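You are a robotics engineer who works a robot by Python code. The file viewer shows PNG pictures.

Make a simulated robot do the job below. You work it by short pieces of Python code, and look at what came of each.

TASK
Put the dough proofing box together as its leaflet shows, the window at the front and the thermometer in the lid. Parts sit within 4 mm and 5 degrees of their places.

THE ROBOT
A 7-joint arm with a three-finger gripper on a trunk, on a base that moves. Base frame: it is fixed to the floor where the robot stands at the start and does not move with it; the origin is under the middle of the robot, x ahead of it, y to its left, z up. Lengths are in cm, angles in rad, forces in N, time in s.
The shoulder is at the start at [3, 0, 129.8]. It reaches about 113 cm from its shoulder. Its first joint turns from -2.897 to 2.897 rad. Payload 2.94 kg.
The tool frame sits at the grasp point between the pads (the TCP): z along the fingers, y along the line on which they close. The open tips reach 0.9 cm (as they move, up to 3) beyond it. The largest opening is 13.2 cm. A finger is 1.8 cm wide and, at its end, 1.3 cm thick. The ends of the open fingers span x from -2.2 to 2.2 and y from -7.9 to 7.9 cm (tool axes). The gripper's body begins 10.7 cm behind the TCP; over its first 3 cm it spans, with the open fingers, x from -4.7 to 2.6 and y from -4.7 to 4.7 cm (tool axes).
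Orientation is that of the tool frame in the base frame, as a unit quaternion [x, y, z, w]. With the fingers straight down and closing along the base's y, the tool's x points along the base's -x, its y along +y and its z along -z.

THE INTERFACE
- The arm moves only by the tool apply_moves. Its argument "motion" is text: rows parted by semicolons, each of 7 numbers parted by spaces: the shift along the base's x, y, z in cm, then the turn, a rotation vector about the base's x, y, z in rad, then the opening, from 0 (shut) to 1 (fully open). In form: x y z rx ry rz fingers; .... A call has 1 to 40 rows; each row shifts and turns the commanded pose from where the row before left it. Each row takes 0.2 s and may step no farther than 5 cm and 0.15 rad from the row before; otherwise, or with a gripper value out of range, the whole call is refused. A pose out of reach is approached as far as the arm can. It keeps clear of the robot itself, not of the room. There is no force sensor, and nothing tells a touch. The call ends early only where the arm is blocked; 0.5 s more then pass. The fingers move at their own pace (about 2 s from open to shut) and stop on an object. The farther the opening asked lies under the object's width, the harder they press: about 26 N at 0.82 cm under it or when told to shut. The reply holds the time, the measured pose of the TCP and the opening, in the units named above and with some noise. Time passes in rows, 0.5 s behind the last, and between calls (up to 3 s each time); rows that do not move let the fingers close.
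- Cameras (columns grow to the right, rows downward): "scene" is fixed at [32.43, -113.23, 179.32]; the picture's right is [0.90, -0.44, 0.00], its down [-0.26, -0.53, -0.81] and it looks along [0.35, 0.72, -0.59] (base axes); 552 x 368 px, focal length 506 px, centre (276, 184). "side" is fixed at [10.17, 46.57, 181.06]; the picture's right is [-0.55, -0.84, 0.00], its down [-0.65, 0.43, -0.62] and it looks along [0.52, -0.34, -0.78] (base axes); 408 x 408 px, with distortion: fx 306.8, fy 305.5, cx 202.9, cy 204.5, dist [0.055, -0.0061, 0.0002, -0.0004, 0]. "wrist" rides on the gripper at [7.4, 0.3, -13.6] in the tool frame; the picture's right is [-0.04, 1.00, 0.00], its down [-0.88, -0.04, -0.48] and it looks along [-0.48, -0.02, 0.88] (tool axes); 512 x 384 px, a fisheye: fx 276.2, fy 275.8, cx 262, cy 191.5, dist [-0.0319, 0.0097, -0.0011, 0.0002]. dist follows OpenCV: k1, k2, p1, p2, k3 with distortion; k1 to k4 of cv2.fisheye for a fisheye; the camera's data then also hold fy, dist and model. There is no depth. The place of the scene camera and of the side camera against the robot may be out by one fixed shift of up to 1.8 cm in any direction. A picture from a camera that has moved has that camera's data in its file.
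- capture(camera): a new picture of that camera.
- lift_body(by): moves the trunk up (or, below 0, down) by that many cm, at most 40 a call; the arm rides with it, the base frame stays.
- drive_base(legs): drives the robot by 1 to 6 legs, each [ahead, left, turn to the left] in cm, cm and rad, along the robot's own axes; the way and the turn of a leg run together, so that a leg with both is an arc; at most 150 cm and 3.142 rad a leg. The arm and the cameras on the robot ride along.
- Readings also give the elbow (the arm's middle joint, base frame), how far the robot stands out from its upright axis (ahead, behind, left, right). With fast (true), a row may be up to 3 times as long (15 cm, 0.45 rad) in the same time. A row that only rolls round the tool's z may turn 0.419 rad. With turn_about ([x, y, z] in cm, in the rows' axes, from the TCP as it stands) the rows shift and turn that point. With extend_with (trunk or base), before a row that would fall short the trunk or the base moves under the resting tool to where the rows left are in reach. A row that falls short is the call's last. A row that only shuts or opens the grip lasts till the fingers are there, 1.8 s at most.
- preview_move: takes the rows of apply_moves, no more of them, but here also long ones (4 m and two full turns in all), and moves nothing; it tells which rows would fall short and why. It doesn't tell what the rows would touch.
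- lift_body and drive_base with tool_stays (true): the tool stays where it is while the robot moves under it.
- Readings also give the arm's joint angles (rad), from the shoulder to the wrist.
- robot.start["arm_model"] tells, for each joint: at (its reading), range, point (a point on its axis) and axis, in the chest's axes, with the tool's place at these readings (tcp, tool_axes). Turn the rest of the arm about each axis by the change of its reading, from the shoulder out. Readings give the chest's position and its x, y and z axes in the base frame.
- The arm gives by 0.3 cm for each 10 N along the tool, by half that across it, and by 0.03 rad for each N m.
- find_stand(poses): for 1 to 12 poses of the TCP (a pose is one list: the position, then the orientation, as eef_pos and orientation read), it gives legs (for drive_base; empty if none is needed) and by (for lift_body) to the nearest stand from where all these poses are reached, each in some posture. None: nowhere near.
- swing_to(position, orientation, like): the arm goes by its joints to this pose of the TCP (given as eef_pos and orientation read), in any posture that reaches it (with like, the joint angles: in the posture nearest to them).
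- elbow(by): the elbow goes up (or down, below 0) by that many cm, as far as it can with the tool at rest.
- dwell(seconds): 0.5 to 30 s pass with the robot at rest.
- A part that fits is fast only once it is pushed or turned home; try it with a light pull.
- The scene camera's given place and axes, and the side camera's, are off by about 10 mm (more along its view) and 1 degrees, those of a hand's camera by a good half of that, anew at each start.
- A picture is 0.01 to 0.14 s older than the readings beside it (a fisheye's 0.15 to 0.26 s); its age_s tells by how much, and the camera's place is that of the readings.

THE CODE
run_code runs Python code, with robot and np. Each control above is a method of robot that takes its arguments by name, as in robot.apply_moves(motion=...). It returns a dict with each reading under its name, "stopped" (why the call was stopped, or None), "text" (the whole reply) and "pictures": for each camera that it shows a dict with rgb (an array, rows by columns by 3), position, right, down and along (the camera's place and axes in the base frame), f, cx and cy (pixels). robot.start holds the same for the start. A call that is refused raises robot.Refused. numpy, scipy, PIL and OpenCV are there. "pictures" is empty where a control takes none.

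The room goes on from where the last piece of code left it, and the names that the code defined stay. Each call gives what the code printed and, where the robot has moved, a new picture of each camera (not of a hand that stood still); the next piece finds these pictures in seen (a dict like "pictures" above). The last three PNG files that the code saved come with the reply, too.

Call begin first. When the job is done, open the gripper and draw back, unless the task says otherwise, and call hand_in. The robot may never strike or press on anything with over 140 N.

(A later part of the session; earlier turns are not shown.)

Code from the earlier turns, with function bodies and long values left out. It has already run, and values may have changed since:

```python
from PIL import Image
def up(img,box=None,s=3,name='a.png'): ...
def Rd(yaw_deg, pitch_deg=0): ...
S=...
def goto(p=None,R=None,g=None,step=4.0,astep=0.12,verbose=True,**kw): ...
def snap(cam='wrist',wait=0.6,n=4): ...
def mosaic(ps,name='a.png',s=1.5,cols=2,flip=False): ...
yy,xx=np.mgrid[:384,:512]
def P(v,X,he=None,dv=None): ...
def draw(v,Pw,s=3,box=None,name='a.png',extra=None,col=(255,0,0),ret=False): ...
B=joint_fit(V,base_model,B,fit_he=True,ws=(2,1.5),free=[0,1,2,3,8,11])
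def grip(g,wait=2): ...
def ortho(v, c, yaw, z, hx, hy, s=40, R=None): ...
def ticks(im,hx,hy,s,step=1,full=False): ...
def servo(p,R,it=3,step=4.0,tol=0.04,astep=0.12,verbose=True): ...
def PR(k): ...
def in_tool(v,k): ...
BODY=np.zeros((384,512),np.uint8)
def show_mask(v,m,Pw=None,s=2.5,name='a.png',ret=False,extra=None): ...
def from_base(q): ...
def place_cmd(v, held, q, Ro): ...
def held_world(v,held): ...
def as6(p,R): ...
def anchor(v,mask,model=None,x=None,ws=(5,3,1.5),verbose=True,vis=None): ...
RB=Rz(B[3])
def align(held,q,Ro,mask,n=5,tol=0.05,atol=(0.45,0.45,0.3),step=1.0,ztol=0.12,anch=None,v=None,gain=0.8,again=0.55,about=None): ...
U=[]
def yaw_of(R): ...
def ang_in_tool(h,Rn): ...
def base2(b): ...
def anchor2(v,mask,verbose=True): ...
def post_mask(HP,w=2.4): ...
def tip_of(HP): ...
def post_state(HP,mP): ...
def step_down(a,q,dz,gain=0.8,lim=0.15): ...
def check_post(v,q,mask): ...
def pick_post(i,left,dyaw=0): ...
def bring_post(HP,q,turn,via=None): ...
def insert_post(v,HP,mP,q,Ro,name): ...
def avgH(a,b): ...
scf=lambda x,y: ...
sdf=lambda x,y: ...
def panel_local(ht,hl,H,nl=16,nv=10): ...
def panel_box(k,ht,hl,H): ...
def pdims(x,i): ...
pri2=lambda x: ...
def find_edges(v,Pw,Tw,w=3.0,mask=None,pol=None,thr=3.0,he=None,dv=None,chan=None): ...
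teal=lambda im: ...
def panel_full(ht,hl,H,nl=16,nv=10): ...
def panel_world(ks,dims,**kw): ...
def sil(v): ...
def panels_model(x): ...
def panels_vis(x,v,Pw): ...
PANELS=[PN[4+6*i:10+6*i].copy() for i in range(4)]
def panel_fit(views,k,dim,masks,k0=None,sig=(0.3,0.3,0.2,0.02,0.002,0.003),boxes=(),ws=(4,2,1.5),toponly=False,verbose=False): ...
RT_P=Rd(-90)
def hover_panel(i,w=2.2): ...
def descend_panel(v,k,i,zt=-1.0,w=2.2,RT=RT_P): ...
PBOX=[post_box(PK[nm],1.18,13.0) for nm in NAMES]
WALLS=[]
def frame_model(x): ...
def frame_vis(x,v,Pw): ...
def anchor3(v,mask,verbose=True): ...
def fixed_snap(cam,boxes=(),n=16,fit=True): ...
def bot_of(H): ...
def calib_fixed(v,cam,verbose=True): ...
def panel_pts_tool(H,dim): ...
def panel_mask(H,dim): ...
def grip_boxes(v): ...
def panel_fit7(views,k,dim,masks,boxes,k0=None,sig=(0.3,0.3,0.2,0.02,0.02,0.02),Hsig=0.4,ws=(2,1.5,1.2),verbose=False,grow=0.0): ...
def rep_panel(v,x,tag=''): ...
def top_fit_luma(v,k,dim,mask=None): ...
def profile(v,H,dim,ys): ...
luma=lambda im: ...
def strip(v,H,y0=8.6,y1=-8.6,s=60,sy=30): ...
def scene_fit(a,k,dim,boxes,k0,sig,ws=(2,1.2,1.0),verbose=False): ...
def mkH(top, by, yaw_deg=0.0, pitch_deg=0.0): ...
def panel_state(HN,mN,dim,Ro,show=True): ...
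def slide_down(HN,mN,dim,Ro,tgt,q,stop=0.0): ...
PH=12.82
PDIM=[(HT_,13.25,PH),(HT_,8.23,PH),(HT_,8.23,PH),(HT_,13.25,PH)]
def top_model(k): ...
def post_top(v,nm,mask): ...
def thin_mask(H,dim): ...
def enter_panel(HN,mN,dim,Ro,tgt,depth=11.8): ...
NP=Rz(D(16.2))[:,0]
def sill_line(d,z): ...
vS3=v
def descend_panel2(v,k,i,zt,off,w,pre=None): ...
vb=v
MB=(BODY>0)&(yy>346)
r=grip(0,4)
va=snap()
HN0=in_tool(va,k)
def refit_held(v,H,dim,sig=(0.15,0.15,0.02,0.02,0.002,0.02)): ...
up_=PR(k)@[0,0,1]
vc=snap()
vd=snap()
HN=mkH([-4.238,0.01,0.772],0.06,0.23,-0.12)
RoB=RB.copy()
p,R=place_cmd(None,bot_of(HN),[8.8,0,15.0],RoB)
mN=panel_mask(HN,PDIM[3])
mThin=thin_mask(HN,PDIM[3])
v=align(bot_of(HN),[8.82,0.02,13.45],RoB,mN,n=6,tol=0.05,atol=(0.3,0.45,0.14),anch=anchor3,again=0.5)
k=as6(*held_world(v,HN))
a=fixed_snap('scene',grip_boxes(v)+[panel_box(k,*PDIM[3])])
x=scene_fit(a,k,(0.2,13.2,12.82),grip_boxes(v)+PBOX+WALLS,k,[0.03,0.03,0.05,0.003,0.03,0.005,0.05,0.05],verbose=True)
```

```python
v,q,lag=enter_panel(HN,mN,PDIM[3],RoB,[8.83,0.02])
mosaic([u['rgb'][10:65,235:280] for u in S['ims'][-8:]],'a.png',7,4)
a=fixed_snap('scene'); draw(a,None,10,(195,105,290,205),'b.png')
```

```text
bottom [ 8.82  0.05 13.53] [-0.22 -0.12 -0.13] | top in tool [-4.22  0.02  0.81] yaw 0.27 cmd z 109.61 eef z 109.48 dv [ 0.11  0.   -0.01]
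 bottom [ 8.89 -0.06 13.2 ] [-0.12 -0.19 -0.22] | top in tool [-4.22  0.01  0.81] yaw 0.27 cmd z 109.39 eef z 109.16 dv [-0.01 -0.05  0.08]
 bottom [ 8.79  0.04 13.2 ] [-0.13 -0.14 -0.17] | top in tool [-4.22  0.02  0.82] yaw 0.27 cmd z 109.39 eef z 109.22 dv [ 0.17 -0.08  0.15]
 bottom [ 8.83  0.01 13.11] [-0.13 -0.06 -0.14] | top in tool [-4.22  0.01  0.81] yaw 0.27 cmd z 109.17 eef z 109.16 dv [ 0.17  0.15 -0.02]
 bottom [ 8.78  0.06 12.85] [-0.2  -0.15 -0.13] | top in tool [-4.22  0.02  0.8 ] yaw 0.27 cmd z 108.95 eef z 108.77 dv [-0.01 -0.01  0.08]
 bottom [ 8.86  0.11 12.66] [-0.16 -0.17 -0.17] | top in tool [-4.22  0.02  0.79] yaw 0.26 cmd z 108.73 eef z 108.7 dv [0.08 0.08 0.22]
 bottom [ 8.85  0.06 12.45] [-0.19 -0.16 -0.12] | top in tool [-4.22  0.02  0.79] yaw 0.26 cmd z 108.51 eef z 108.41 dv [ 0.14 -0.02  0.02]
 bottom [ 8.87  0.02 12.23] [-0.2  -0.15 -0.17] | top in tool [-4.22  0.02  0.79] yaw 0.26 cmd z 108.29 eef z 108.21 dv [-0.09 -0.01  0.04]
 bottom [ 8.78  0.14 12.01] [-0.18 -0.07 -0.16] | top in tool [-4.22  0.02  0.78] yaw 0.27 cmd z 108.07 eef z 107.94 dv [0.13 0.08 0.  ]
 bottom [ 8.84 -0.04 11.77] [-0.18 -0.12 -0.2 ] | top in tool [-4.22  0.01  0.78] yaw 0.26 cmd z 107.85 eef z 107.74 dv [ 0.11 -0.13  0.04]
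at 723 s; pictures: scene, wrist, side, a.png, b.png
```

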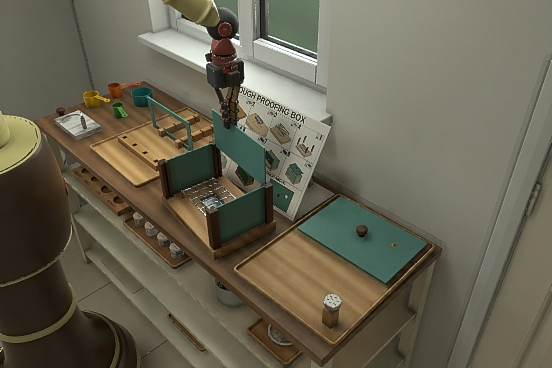

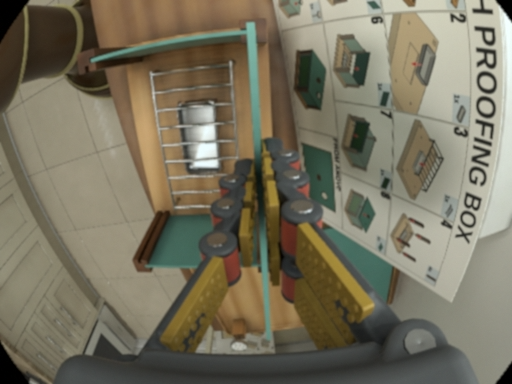

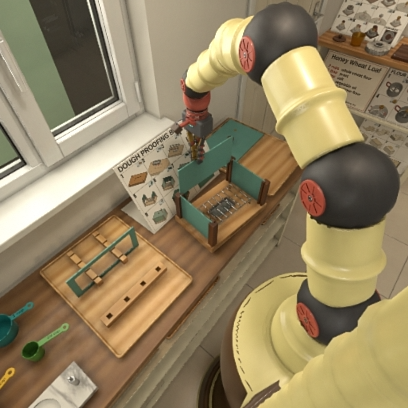

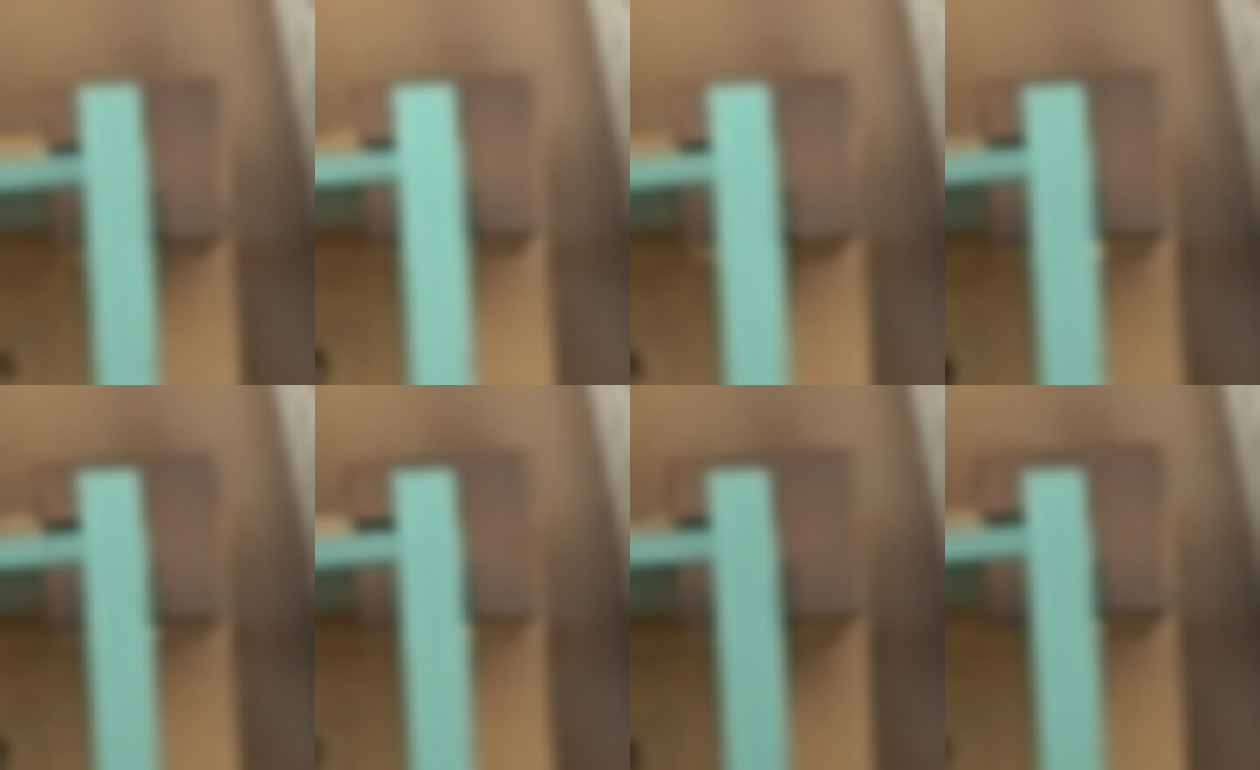

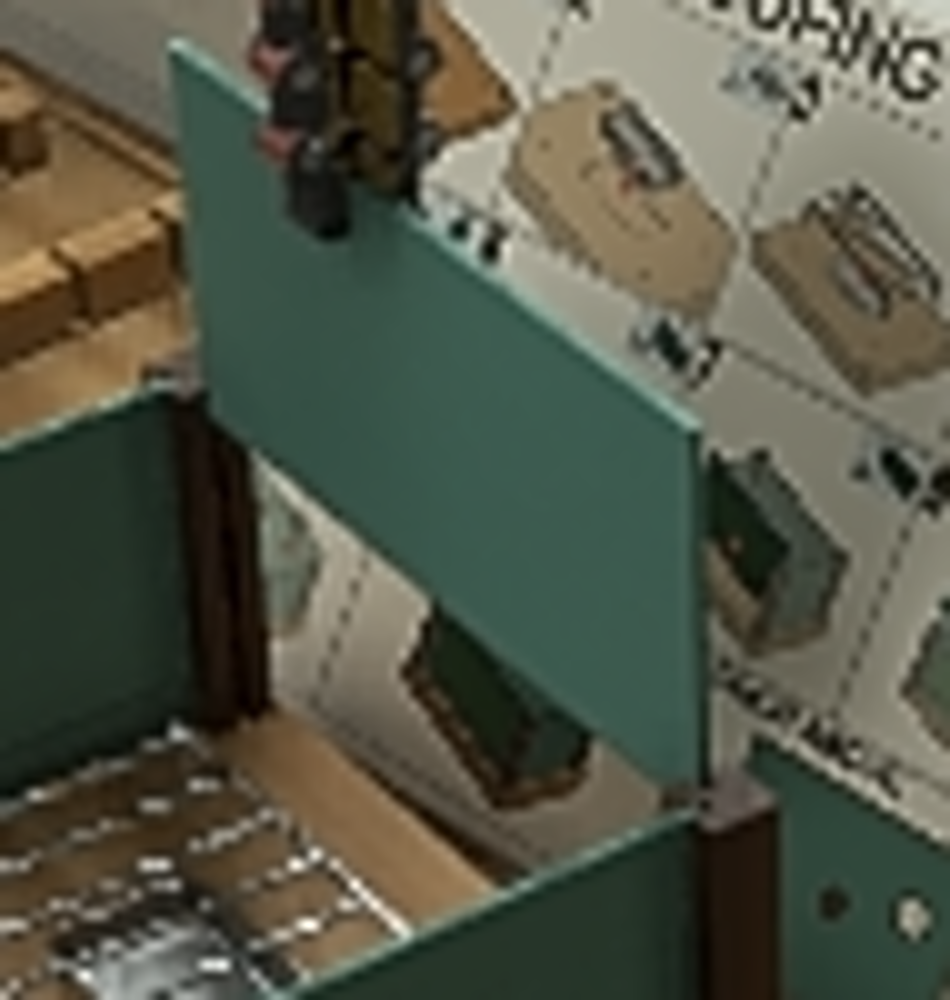

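```python
v,q,lag=slide_down(HN,mN,PDIM[3],RoB,[8.81,0.0],q)
```

```text
bottom [ 8.85 -0.09 10.86] [-0.16 -0.12 -0.16] | top in tool [-4.22  0.01  0.77] yaw 0.26 cmd z 106.85 eef z 106.89 dv [0.13 0.   0.08]
 bottom [ 8.68 -0.04  9.84] [-0.17 -0.15 -0.16] | top in tool [-4.23  0.01  0.73] yaw 0.27 cmd z 105.85 eef z 105.85 dv [ 0.15 -0.01  0.08]
 bottom [8.82 0.16 8.85] [-0.2  -0.2  -0.18] | top in tool [-4.22  0.01  0.85] yaw 0.27 cmd z 104.85 eef z 104.82 dv [-0.01 -0.09  0.12]
 bottom [ 8.75 -0.03  7.81] [ 0.08  0.05 -0.15] | top in tool [-4.22  0.01  0.8 ] yaw 0.26 cmd z 103.85 eef z 103.79 dv [0.08 0.07 0.  ]
 bottom [8.76 0.03 6.82] [-0.01  0.03 -0.14] | top in tool [-4.23  0.01  0.79] yaw 0.24 cmd z 102.85 eef z 102.91 dv [ 0.03  0.03 -0.02]
 bottom [8.84 0.02 5.74] [-0.06  0.03 -0.17] | top in tool [-4.22  0.01  0.79] yaw 0.25 cmd z 101.85 eef z 101.82 dv [ 0.02 -0.03 -0.  ]
 bottom [ 8.84 -0.1   4.77] [-0.04  0.05 -0.15] | top in tool [-4.22  0.01  0.79] yaw 0.25 cmd z 100.85 eef z 100.83 dv [ 0.04 -0.    0.01]
 bottom [8.86 0.05 3.75] [-0.05  0.01 -0.15] | top in tool [-4.22  0.01  0.79] yaw 0.25 cmd z 99.85 eef z 99.82 dv [ 0.04 -0.06  0.09]
 bottom [ 8.78 -0.03  2.78] [-0.01  0.07 -0.13] | top in tool [-4.23  0.01  0.79] yaw 0.22 cmd z 98.85 eef z 98.78 dv [0.1  0.03 0.01]
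 bottom [8.8  0.07 1.8 ] [ 0.    0.05 -0.16] | top in tool [-4.22  0.01  0.82] yaw 0.22 cmd z 97.85 eef z 97.78 dv [ 0.   -0.04  0.13]
 bottom [8.8  0.01 1.21] [-0.02  0.07 -0.18] | top in tool [-4.22  0.01  0.82] yaw 0.22 cmd z 97.35 eef z 97.33 dv [0.13 0.   0.14]
 bottom [ 8.86 -0.03  0.74] [-0.05 -0.01 -0.14] | top in tool [-4.23  0.01  0.76] yaw 0.24 cmd z 96.85 eef z 96.76 dv [ 0.01 -0.11  0.1 ]
 bottom [ 8.81 -0.01  0.25] [ 0.02  0.03 -0.15] | top in tool [-4.22  0.01  0.75] yaw 0.23 cmd z 96.35 eef z 96.16 dv [ 0.11 -0.01  0.08]
 bottom [ 8.75 -0.02  0.09] [-0.06 -0.03 -0.13] | top in tool [-4.22  0.01  0.75] yaw 0.19 cmd z 96.1 eef z 96.16 dv [ 0.09 -0.04  0.05]
 bottom [8.85 0.02 0.06] [-0.04  0.02 -0.12] | top in tool [-4.22  0.01  0.78] yaw 0.19 cmd z 95.85 eef z 96.03 dv [0.04 0.03 0.1 ]
 bottom [8.89 0.03 0.06] [-0.03 -0.04 -0.1 ] | top in tool [-4.22  0.01  0.78] yaw 0.21 cmd z 95.6 eef z 96.15 dv [0.01 0.04 0.1 ]
stopped, lag 0.5495178791997688
at 751 s; pictures: scene, wrist, side
```

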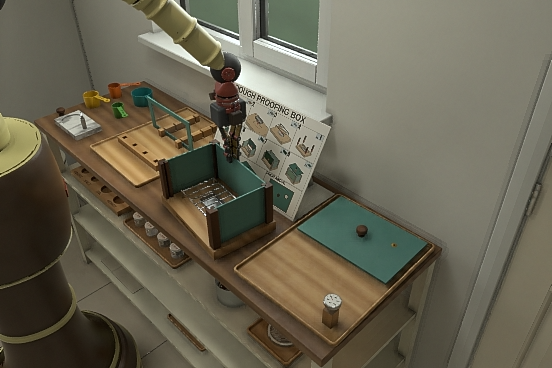

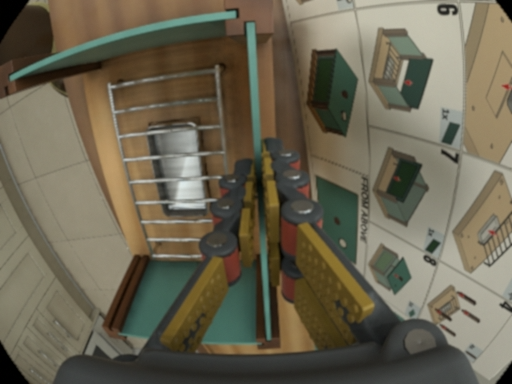

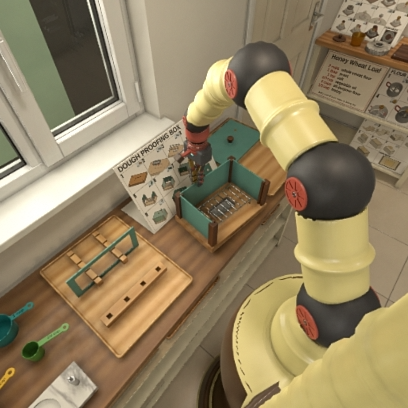

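```python
goto(S['p']+[0,0,0.45],step=0.2,verbose=False); grip(2.2/13.2,2)
goto(S['p']+[0,0,7],step=1.5,verbose=False); vBk=snap()
WALLS.append((from_base([8.8,0,6.4]),RB,(0.2,13.2,6.4)))
goto([70,30,104],verbose=False)
kw=PANELS[0]; Rw=PR(kw); Rpl=np.c_[Rw[:,2],Rw[:,1],-Rw[:,0]]
cw=kw[:3]+Rw@[0,0,-6.4]
Image.fromarray(np.vstack([ticks(ortho(u,cw,0,cw[2],8,15,45,R=Rpl),8,15,45) for u in (U[1],vS3)])).save('a.png')
v,k=hover_panel(0,2.2)
```

```text
servo at [70.212 47.121 96.822] err [-0.379 -0.013 -0.075] [-0.06 -0.07  0.2 ] eef [70.02, 47.13, 96.76] q [-0.482, 0.496, 0.66, 1.326, -0.009, 0.625, 1.772]
[70.737 46.918 92.548] [16.181 -1.566 -0.038] (47, 0.45) in tool [-0.337  0.325  4.285] [0.05  0.033 0.221]
at 762 s; pictures: scene, wrist, side, a.png
```

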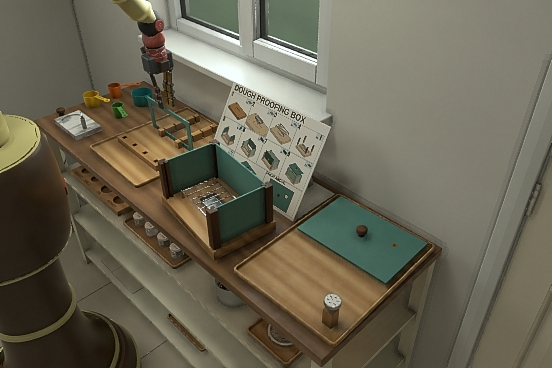

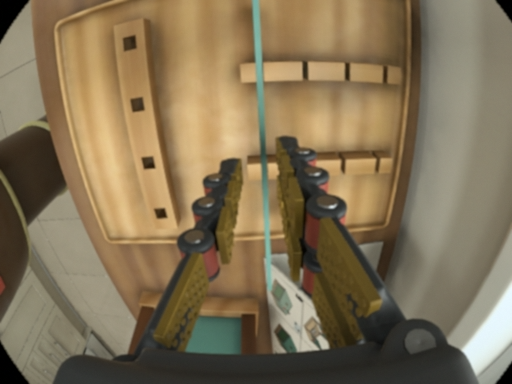

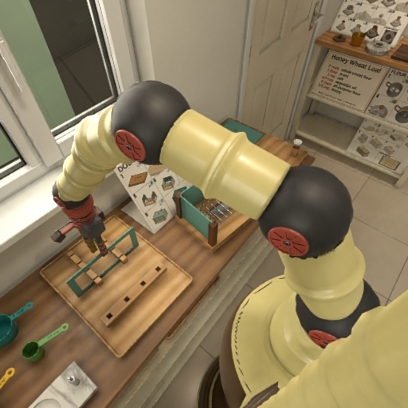

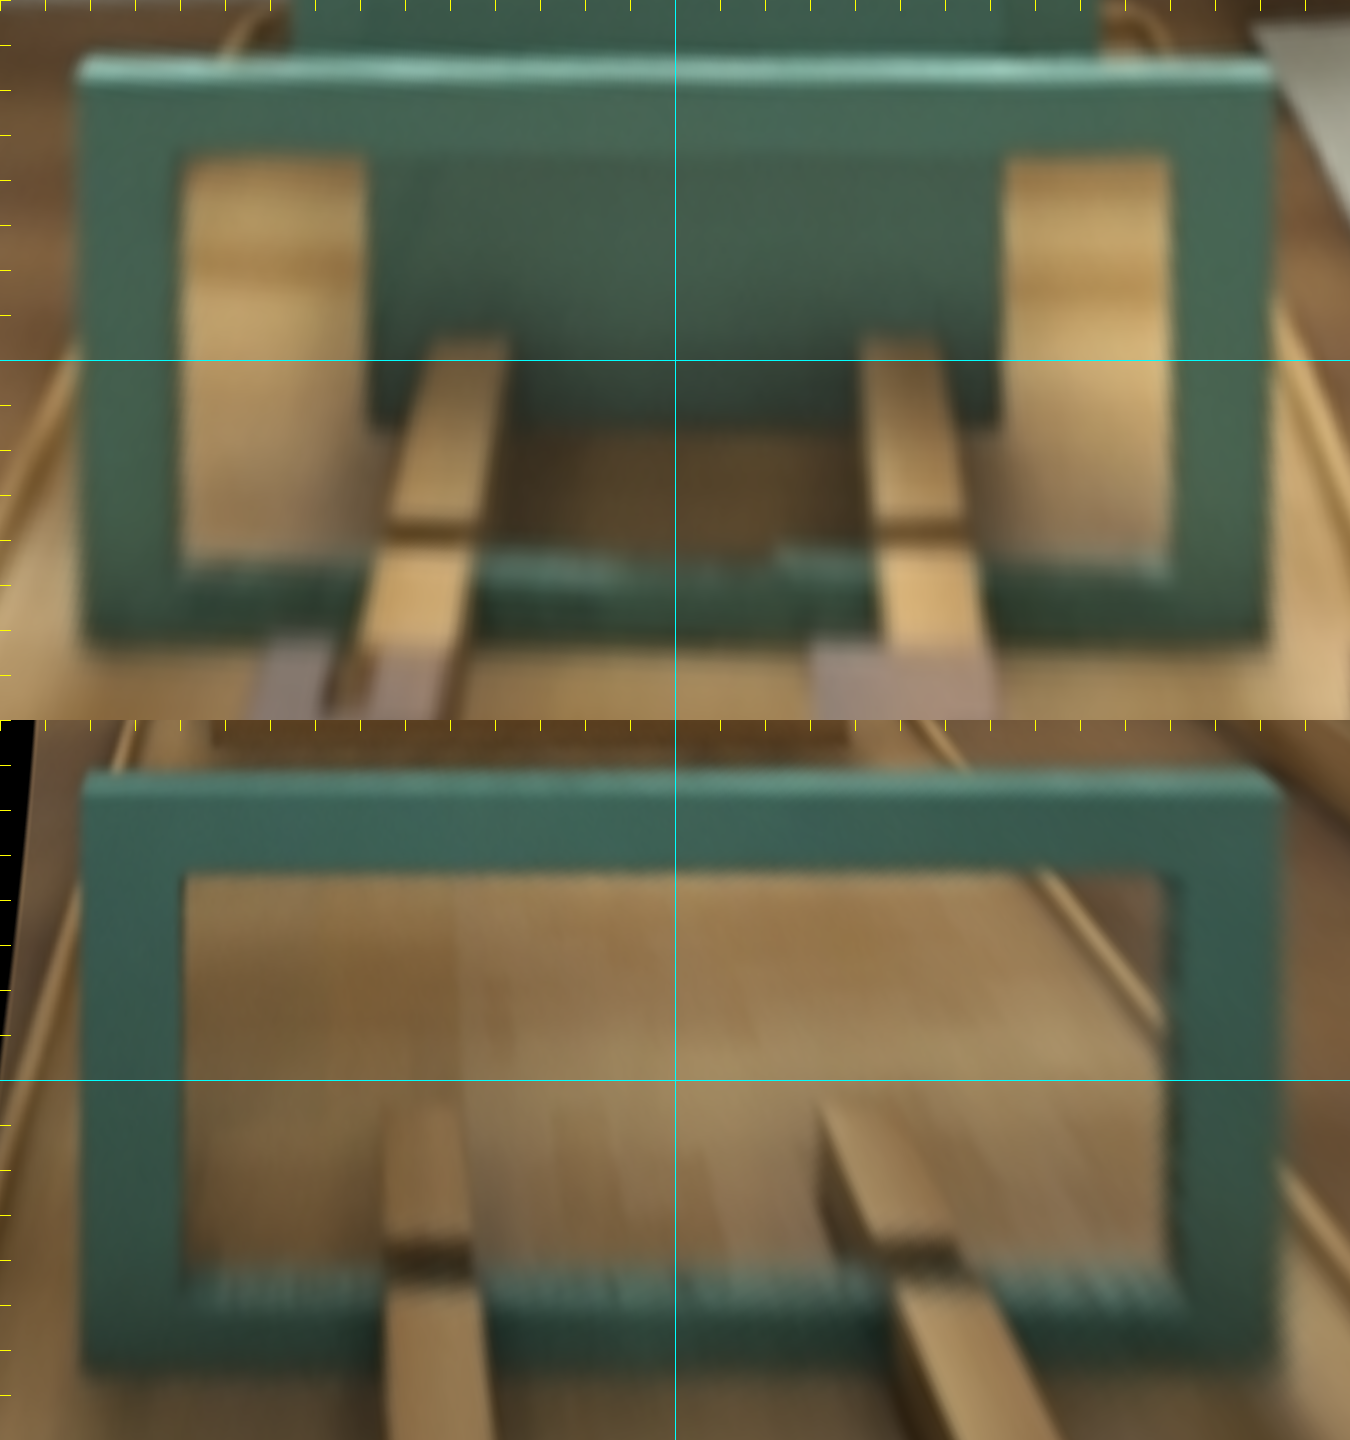

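```python
v,k,h=descend_panel2(v,k,0,0.9,4.2,2.2,pre=3.6); vb=v
r=grip(0,4); print('opening',r['opening'])
va=snap(); k=panel_fit([va],k,PDIM[0],[MB],toponly=True,sig=(0.15,0.15,0.1,0.02,0.002,0.002)); HN0=in_tool(va,k); print(va['q'],HN0[0],ang_in_tool(HN0,RT_P.T))
h=refit_held(va,HN0,PDIM[0])
up_=PR(k)@[0,0,1]
goto(S['p']+up_*3,step=0.5,verbose=False); vc=snap(); h=refit_held(vc,HN0,PDIM[0])
goto(S['p']+up_*4,step=1.0,verbose=False); vd=snap(); h=refit_held(vd,HN0,PDIM[0])
mosaic([strip(u,(np.array([-4.24,0,HN0[0][2]]),RT_P.T),13.8,-13.8,sy=40) for u in(vb,va,vc,vd)],'a.png',1,4)
```

```text
[70.768 47.089 92.852] [16.091 -1.566 -0.046] (52, 0.25) in tool [-3.822 -0.332  3.33 ] [-0.057  0.157 -0.299] eef [69.77, 50.87, 96.03]
[70.569 47.074 92.719] [15.944 -1.566 -0.003] (54, 0.34) in tool [-4.199  0.153  0.842] [-0.063  0.122 -0.186] eef [69.17, 51.02, 93.71]
[70.738 47.108 92.728] [15.95  -1.565  0.009] (54, 0.28) in tool [-4.256  0.036  0.966] [-0.084  0.113 -0.091] eef [69.28, 51.1, 93.63]
opening 0.4
(54, 0.29) [-4.26   0.017  0.913] [-0.031  0.061  0.28 ]
(54, 0.29) [-4.258  0.017  0.914] [-0.03  0.03  0.28] ends px [250.64  22.45 268.35 338.56]
(53, 0.28) [-4.256  0.014  0.915] [-0.03  0.08  0.29] ends px [250.63  22.39 268.29 338.44]
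(52, 0.3) [-4.247  0.012  0.916] [-0.03  0.08  0.31] ends px [250.67  22.24 268.24 338.4 ]
at 774 s; pictures: scene, wrist, side, a.png
```

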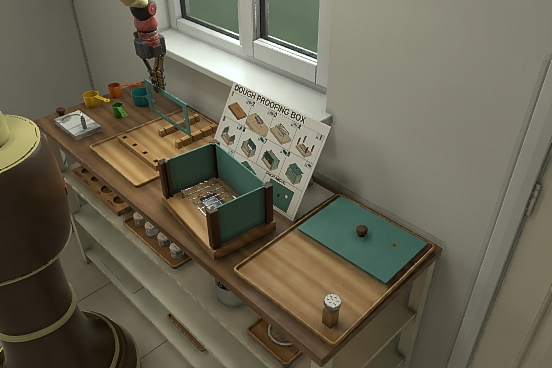

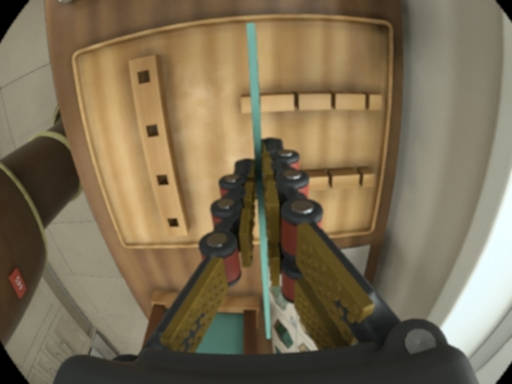

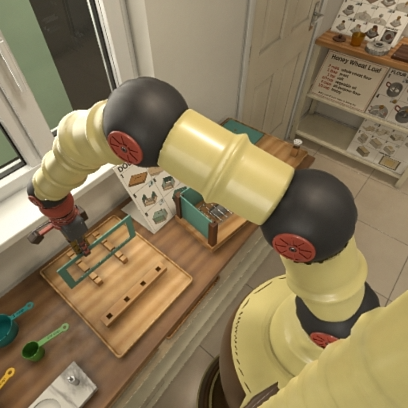

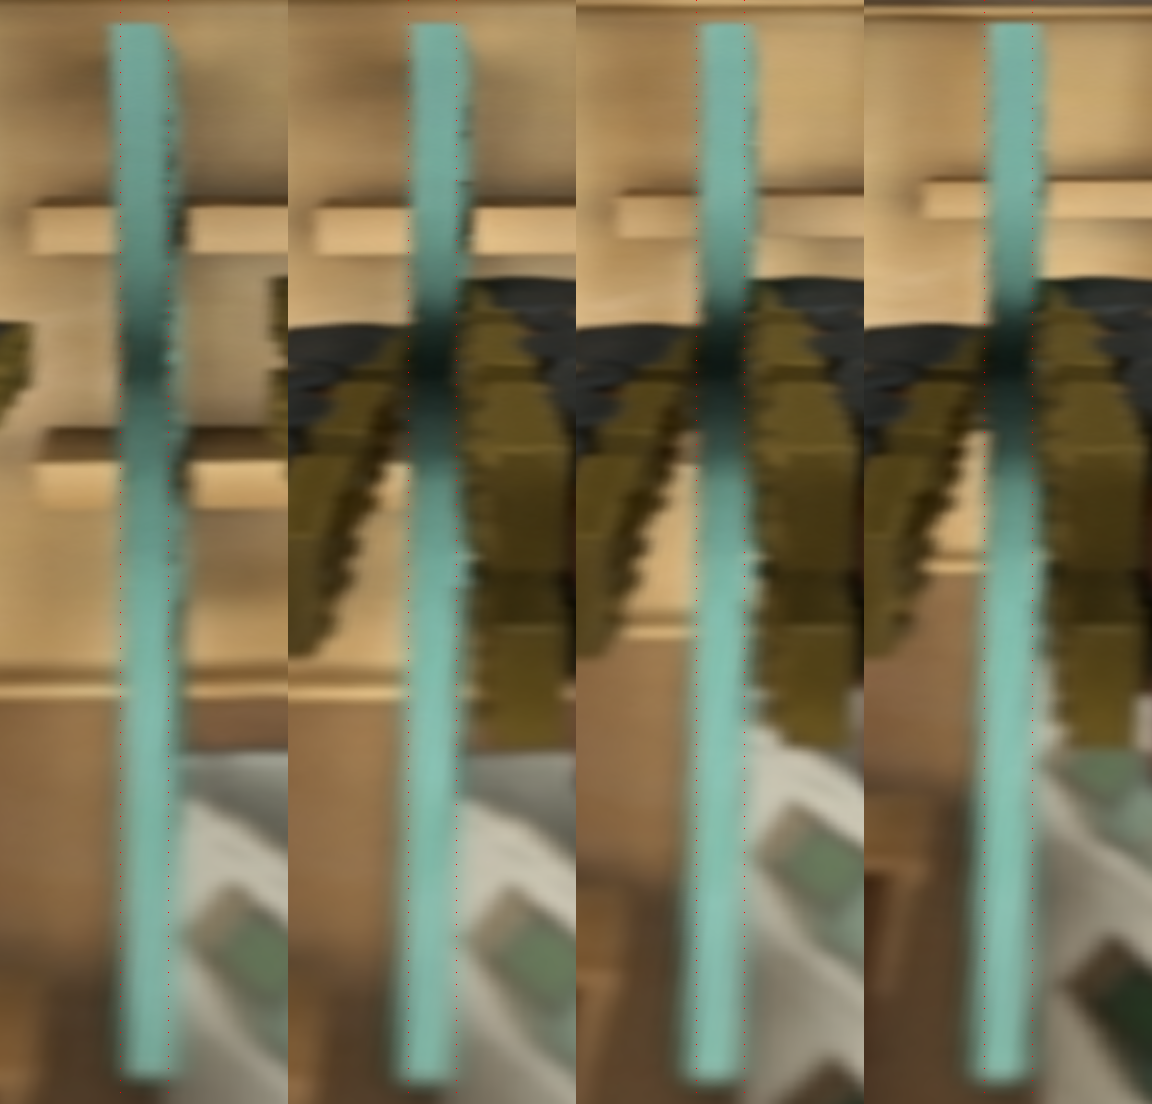

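```python
import inspect
print(S['p'],yaw_of(S['R']),S['g'])
print(PDIM, HN0, WALLS)
```

```text
[ 69.209  50.981 100.695] -74.16544558517356 0
[(0.222, 13.25, 12.82), (0.222, 8.23, 12.82), (0.222, 8.23, 12.82), (0.222, 13.25, 12.82)] (array([-4.26 ,  0.017,  0.913]), array([[-0.005,  1.   , -0.001],
       [ 1.   ,  0.005, -0.001],
       [-0.001, -0.001, -1.   ]])) [(array([ 72.564, -13.582,  88.892]), array([[-0.175, -0.985,  0.   ],
       [ 0.985, -0.175,  0.   ],
       [ 0.   ,  0.   ,  1.   ]]), (0.2, 8.2, 6.4)), (array([67.74 , 13.593, 88.892]), array([[-0.175, -0.985,  0.   ],
       [ 0.985, -0.175,  0.   ],
       [ 0.   ,  0.   ,  1.   ]]), (0.2, 8.2, 6.4)), (array([78.817,  1.543, 88.892]), array([[ 0.985, -0.175,  0.   ],
       [ 0.175,  0.985,  0.   ],
       [ 0.   ,  0.   ,  1.   ]]), (0.2, 13.2, 6.4))]
at 774 s; pictures: none, as the robot has not moved
```

```python
RoB=RB
HN=mkH([-4.25,0.014,0.915],0.06,0.25,0.06)
print(np.round(HN[1],3), np.round(HN0[1],3))
goto([S['p'][0],S['p'][1],113],Rd(-73.8))
p,R=place_cmd(None,bot_of(HN),[-8.8,0,15.0],RoB); print(p,yaw_of(R))
goto([p[0],p[1],113],R); servo(p,R,it=1)
mN=panel_mask(HN,PDIM[0]); mThin=thin_mask(HN,PDIM[0]); v,q,ang,h=panel_state(HN,mN,PDIM[0],RoB); print(post_top(v,'FL',mThin))
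```

```text
[[-0.004  1.    -0.001]
 [ 1.     0.004 -0.004]
 [-0.004 -0.001 -1.   ]] [[-0.005  1.    -0.001]
 [ 1.     0.005 -0.001]
 [-0.001 -0.001 -1.   ]]
t 775.5 pos [ 68.97  51.1  112.81] err [-0.239  0.119 -0.19 ] rot err deg [ 0.07  0.09 -0.1 ] open 0.4 q [-0.541, 0.347, 0.527, 1.333, 0.003, 0.927, 1.827]
[ 60.716   2.648 111.223] -79.685753226888
t 779.4 pos [ 60.53   2.55 112.87] err [-0.186 -0.098 -0.13 ] rot err deg [-0.17  0.03  0.07] open 0.4 q [0.325, 0.003, 0.642, 1.733, -0.005, 0.761, 1.066]
servo at [ 60.767   2.78  111.222] err [ 0.051  0.131 -0.   ] [-0.13 -0.09  0.14] eef [60.55, 2.67, 111.12] q [0.321, 0.019, 0.66, 1.735, -0.003, 0.724, 1.07]
 bottom [-8.74  0.12 15.06] [-0.16 -0.08  0.15] | top in tool [-4.23  0.02  0.98] yaw 0.25 cmd z 111.3 eef z 111.15 dv [-0.05  0.01  0.02]
[ 0.002 -0.006]
at 781 s; pictures: scene, wrist, side
```

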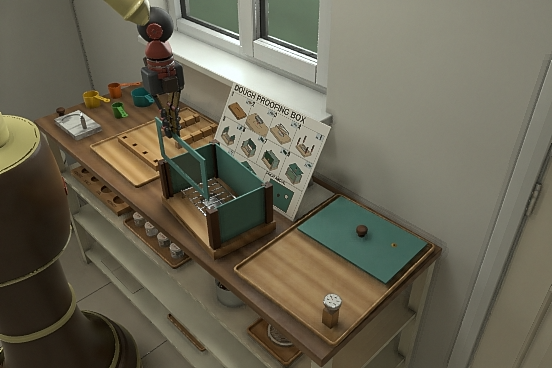

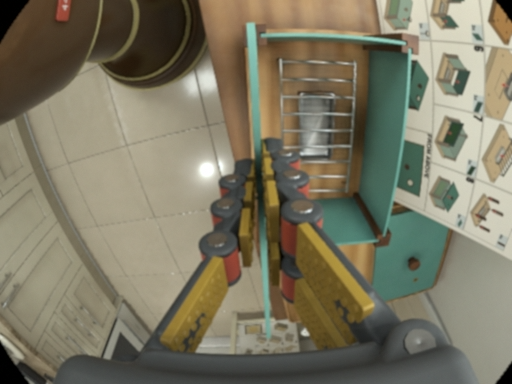

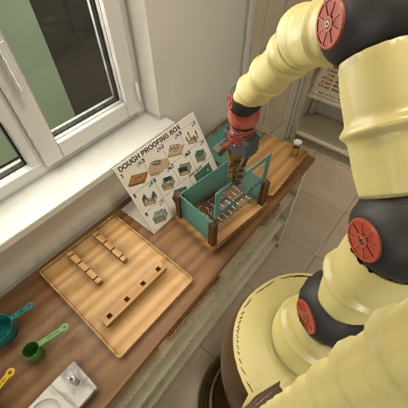

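```python
v=align(bot_of(HN),[-8.8,0,13.45],RoB,mN,n=6,tol=0.05,atol=(0.3,0.45,0.14),anch=anchor3,again=0.5)
S['v']=v
print(post_top(v,'FL',mThin))
sc=fixed_snap('scene'); sd=fixed_snap('side')
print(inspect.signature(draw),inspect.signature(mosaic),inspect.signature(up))
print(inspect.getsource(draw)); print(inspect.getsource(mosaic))
```

```text
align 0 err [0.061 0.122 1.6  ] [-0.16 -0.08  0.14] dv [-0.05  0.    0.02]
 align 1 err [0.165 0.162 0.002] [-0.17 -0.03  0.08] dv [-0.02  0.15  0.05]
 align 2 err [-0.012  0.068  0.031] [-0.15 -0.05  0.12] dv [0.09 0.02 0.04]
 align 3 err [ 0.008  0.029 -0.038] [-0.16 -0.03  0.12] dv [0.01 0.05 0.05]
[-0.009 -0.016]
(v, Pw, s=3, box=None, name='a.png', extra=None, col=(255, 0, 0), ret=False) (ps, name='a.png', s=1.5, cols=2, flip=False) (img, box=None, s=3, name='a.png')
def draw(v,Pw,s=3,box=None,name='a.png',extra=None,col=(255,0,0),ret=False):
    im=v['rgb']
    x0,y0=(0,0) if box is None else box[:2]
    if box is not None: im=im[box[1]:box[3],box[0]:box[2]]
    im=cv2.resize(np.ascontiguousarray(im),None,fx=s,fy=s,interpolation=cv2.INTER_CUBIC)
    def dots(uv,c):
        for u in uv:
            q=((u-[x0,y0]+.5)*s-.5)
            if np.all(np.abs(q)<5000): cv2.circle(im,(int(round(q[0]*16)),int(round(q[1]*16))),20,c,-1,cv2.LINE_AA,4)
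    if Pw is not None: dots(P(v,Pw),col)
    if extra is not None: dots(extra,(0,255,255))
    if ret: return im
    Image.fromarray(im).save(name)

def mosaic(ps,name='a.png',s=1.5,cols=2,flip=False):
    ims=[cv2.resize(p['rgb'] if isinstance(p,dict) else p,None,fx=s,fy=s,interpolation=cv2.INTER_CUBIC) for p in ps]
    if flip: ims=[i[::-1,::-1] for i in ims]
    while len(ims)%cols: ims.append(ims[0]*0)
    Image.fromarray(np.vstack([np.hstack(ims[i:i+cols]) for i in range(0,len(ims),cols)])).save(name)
at 786 s; pictures: scene, wrist, side
```

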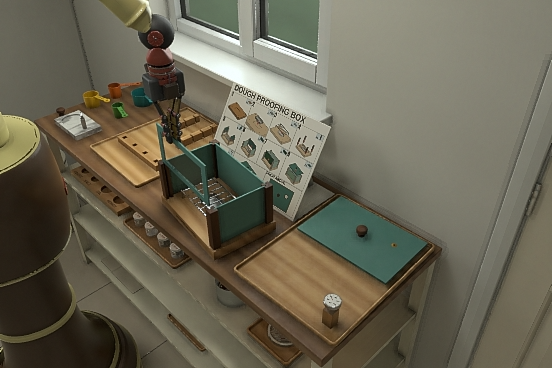

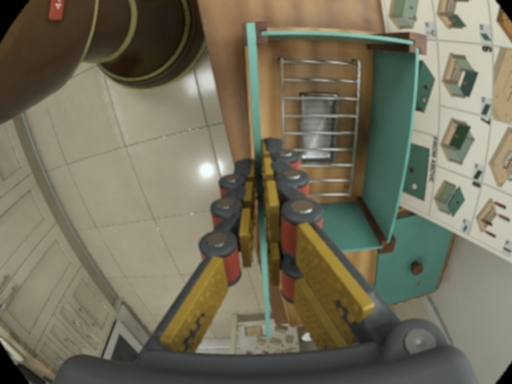

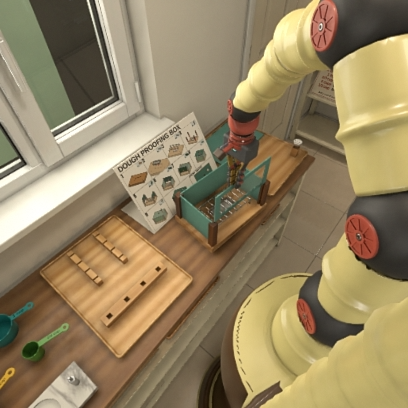

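```python
def outline(v_,HN,dim,n=12):
    p,R=held_world(v_,HN)
    c=[[0,-dim[1],0],[0,dim[1],0],[0,dim[1],-PH],[0,-dim[1],-PH]]
    pts=np.vstack([np.linspace(c[i],c[(i+1)%4],n) for i in range(4)])
    return p+pts@R.T
O=outline(v,HN,PDIM[0])
a=draw(sc,O,s=7,box=(145,110,285,265),ret=True); b=draw(sd,O,s=8,box=(190,135,290,255),ret=True)
Image.fromarray(a).save('a.png'); Image.fromarray(b).save('b.png')
```

```text
at 786 s; pictures: a.png, b.png
```

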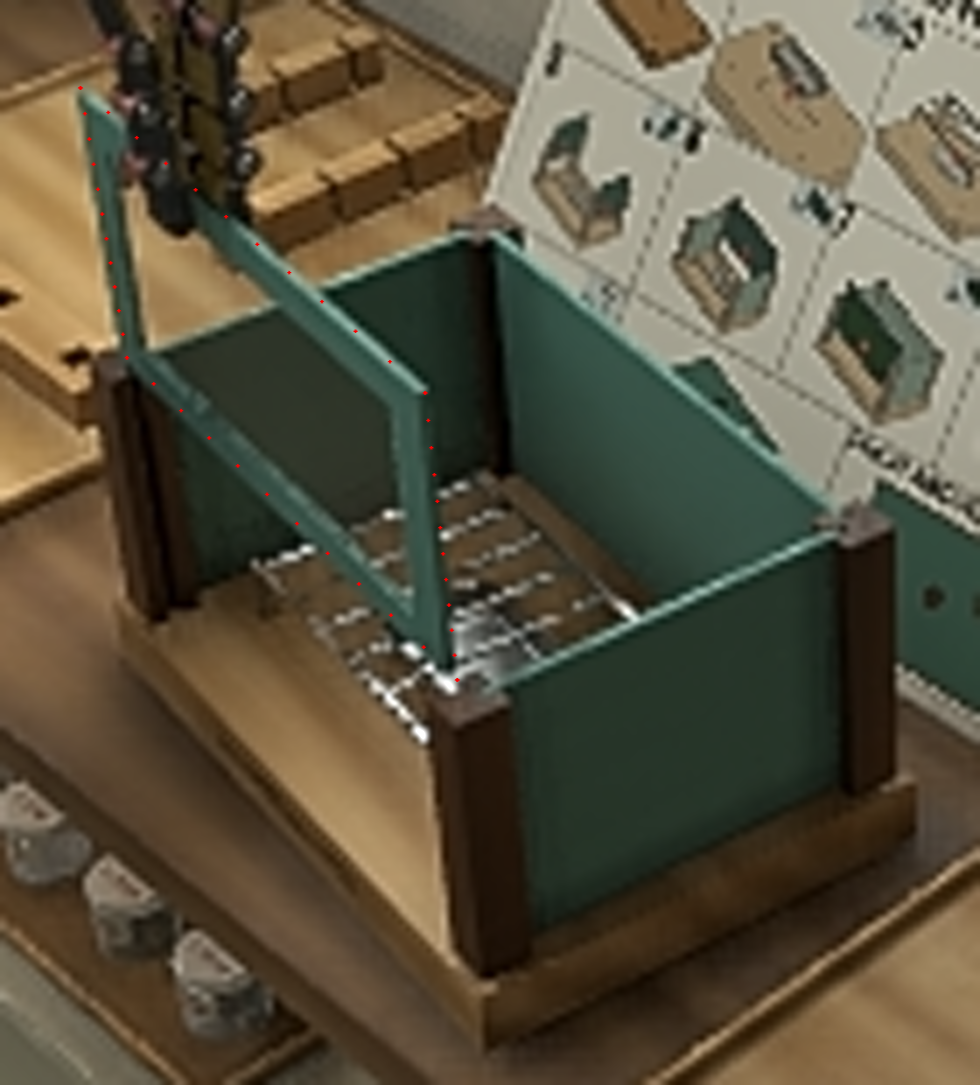

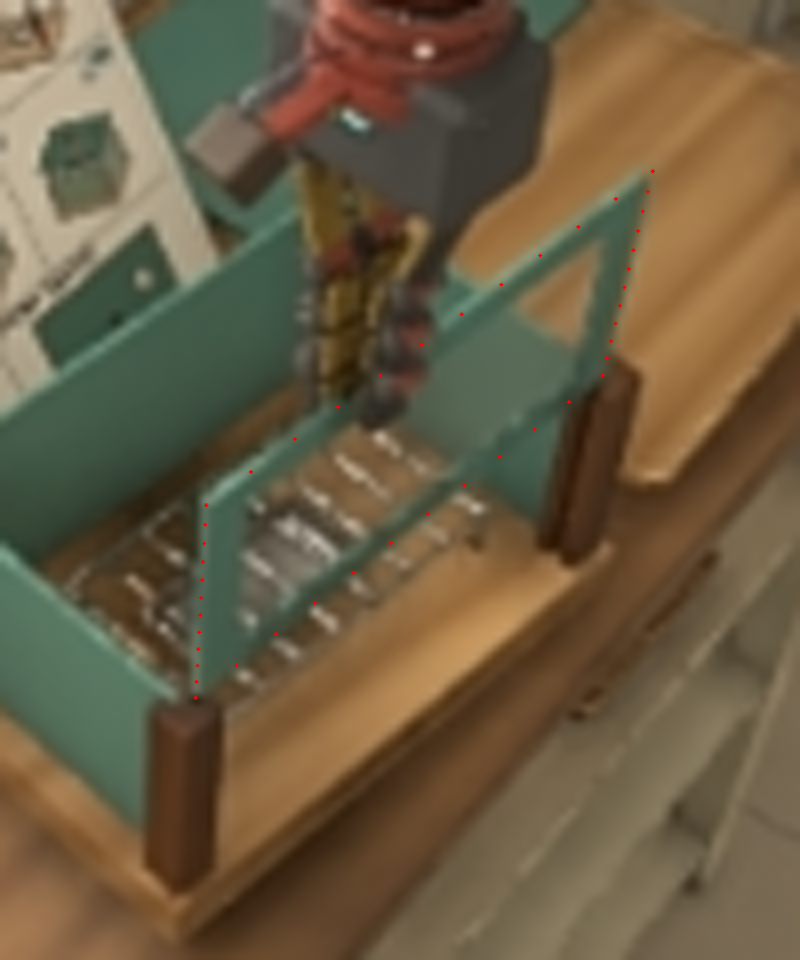

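```python
v,q,lag=enter_panel(HN,mN,PDIM[0],RoB,[-8.8,0]); print(q,lag)
print(post_top(v,'FL',mThin))
sc=fixed_snap('scene'); sd=fixed_snap('side')
O=outline(v,HN,PDIM[0])
a=draw(sc,O,s=7,box=(145,110,285,265),ret=True); b=draw(sd,O,s=8,box=(190,135,290,255),ret=True)
Image.fromarray(a).save('a.png'); Image.fromarray(b).save('b.png')
```

```text
bottom [-8.8   0.03 13.41] [-0.16 -0.03  0.12] | top in tool [-4.23  0.02  0.98] yaw 0.23 cmd z 109.67 eef z 109.69 dv [0.01 0.05 0.06]
 bottom [-8.83 -0.05 13.26] [-0.1  -0.02  0.18] | top in tool [-4.23  0.02  0.98] yaw 0.24 cmd z 109.45 eef z 109.54 dv [ 0.08 -0.04  0.16]
 bottom [-8.8  -0.01 13.17] [-0.16 -0.02  0.1 ] | top in tool [-4.23  0.02  0.98] yaw 0.24 cmd z 109.23 eef z 109.06 dv [-0.03  0.03  0.21]
 bottom [-8.73  0.05 12.83] [-0.15 -0.05  0.1 ] | top in tool [-4.23  0.02  0.99] yaw 0.24 cmd z 109.01 eef z 109.13 dv [ 0.13  0.07 -0.09]
 bottom [-8.77  0.06 12.48] [-0.14 -0.09  0.11] | top in tool [-4.22  0.02  0.99] yaw 0.24 cmd z 108.79 eef z 108.78 dv [ 0.17  0.06 -0.14]
 bottom [-8.75 -0.04 12.46] [-0.23 -0.09  0.06] | top in tool [-4.22  0.02  0.97] yaw 0.25 cmd z 108.57 eef z 108.57 dv [0.01 0.19 0.09]
 bottom [-8.76 -0.12 12.05] [-0.22 -0.01  0.07] | top in tool [-4.22  0.02  0.99] yaw 0.24 cmd z 108.35 eef z 108.23 dv [0.08 0.04 0.03]
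 bottom [-8.7   0.04 11.63] [-0.12  0.    0.16] | top in tool [-4.22  0.02  0.98] yaw 0.24 cmd z 108.13 eef z 108.23 dv [ 0.37  0.11 -0.28]
[-8.703  0.043 11.632] -0.23928481057768636
[-0.018  0.   ]
at 795 s; pictures: scene, wrist, side, a.png, b.png
```

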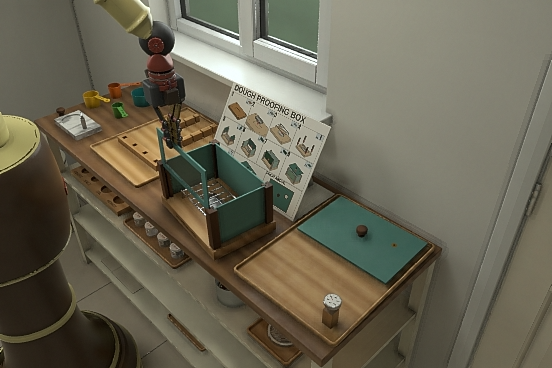

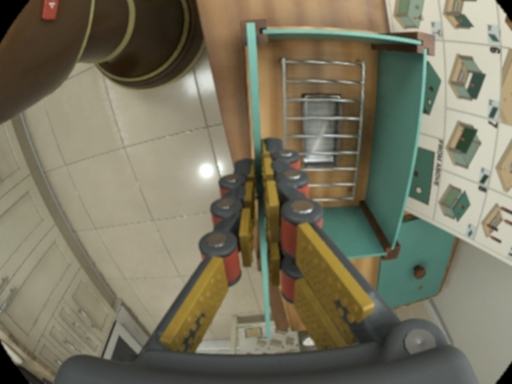

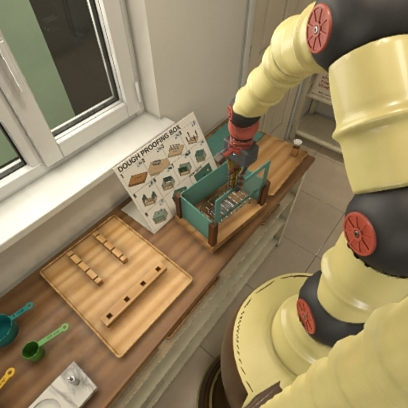

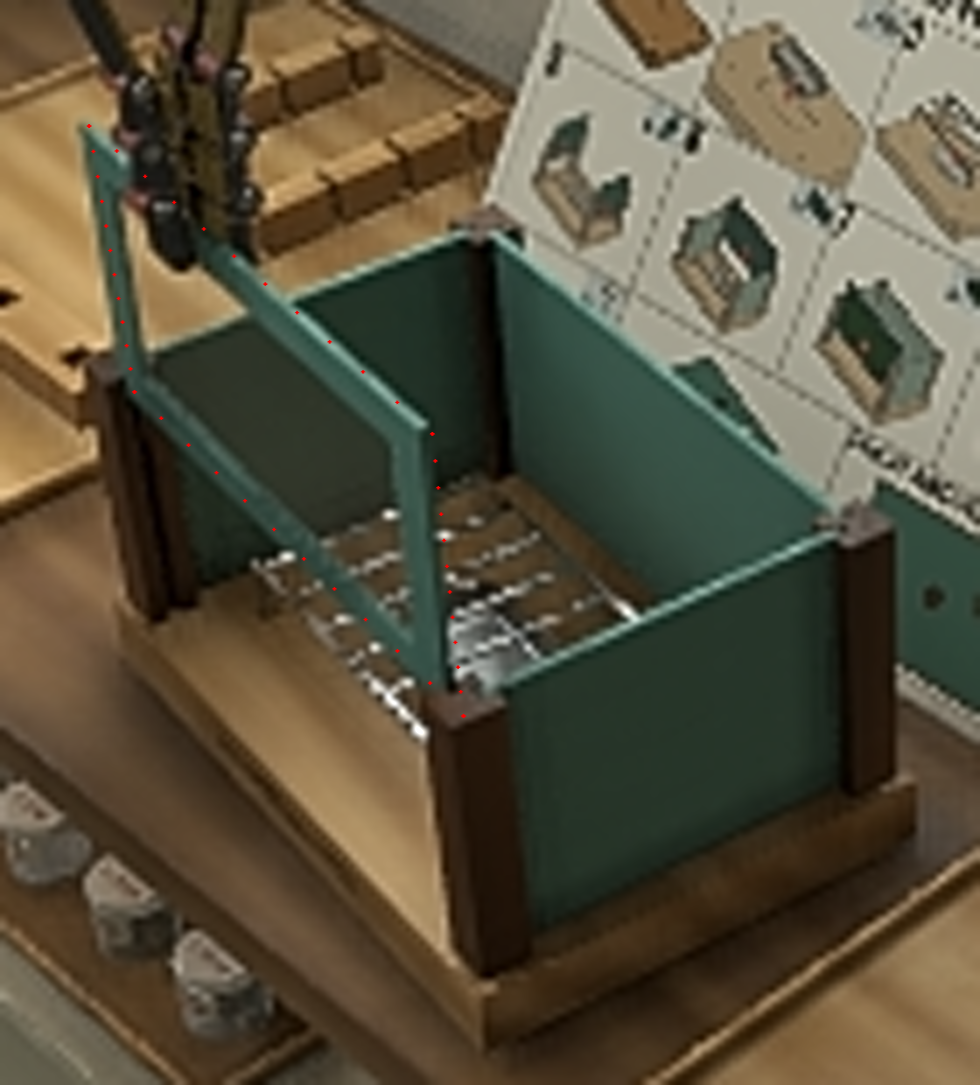

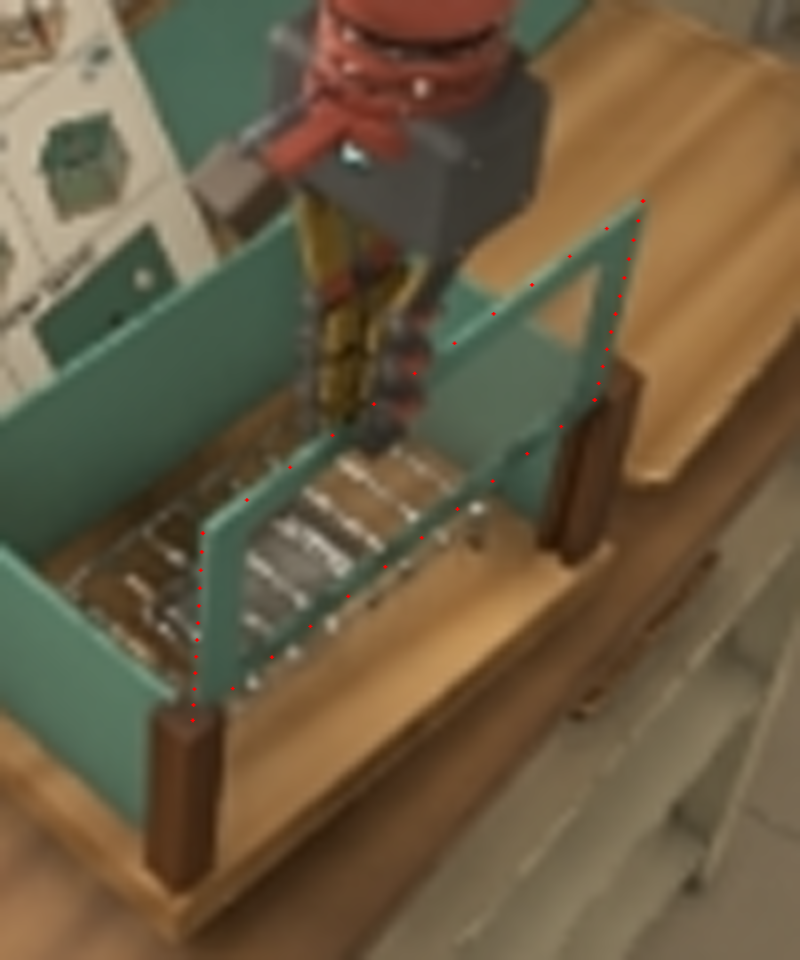

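```python
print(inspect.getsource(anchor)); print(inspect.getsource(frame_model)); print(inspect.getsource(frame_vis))
for i in range(3):
    v,q,ang,h=panel_state(HN,mN,PDIM[0],RoB); print(v['dv'].round(4))
m=frame_model(B); print(type(m), [np.shape(x) for x in m])
```

```text
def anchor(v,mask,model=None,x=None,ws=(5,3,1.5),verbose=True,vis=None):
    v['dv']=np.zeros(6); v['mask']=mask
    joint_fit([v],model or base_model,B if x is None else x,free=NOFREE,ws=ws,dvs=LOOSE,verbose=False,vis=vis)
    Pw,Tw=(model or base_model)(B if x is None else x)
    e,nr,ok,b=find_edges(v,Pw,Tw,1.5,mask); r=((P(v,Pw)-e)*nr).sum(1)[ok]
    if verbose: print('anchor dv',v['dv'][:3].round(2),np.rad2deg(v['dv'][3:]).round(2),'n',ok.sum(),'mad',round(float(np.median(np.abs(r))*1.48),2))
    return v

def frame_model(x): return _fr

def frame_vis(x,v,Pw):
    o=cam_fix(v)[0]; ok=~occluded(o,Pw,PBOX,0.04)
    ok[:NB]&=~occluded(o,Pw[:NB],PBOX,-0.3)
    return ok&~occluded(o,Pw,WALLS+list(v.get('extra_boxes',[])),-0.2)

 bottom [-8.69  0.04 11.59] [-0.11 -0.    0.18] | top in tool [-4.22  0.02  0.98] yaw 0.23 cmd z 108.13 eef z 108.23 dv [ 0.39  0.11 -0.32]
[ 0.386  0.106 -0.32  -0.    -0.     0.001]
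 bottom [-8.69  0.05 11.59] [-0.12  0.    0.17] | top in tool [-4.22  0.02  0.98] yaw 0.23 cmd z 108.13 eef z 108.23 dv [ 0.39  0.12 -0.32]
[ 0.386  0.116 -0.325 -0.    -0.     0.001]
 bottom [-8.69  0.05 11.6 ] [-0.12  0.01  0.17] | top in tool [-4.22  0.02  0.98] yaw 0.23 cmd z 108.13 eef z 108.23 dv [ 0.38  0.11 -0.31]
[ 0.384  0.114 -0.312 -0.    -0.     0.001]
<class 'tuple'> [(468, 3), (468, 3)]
at 797 s; pictures: scene, wrist, side
```

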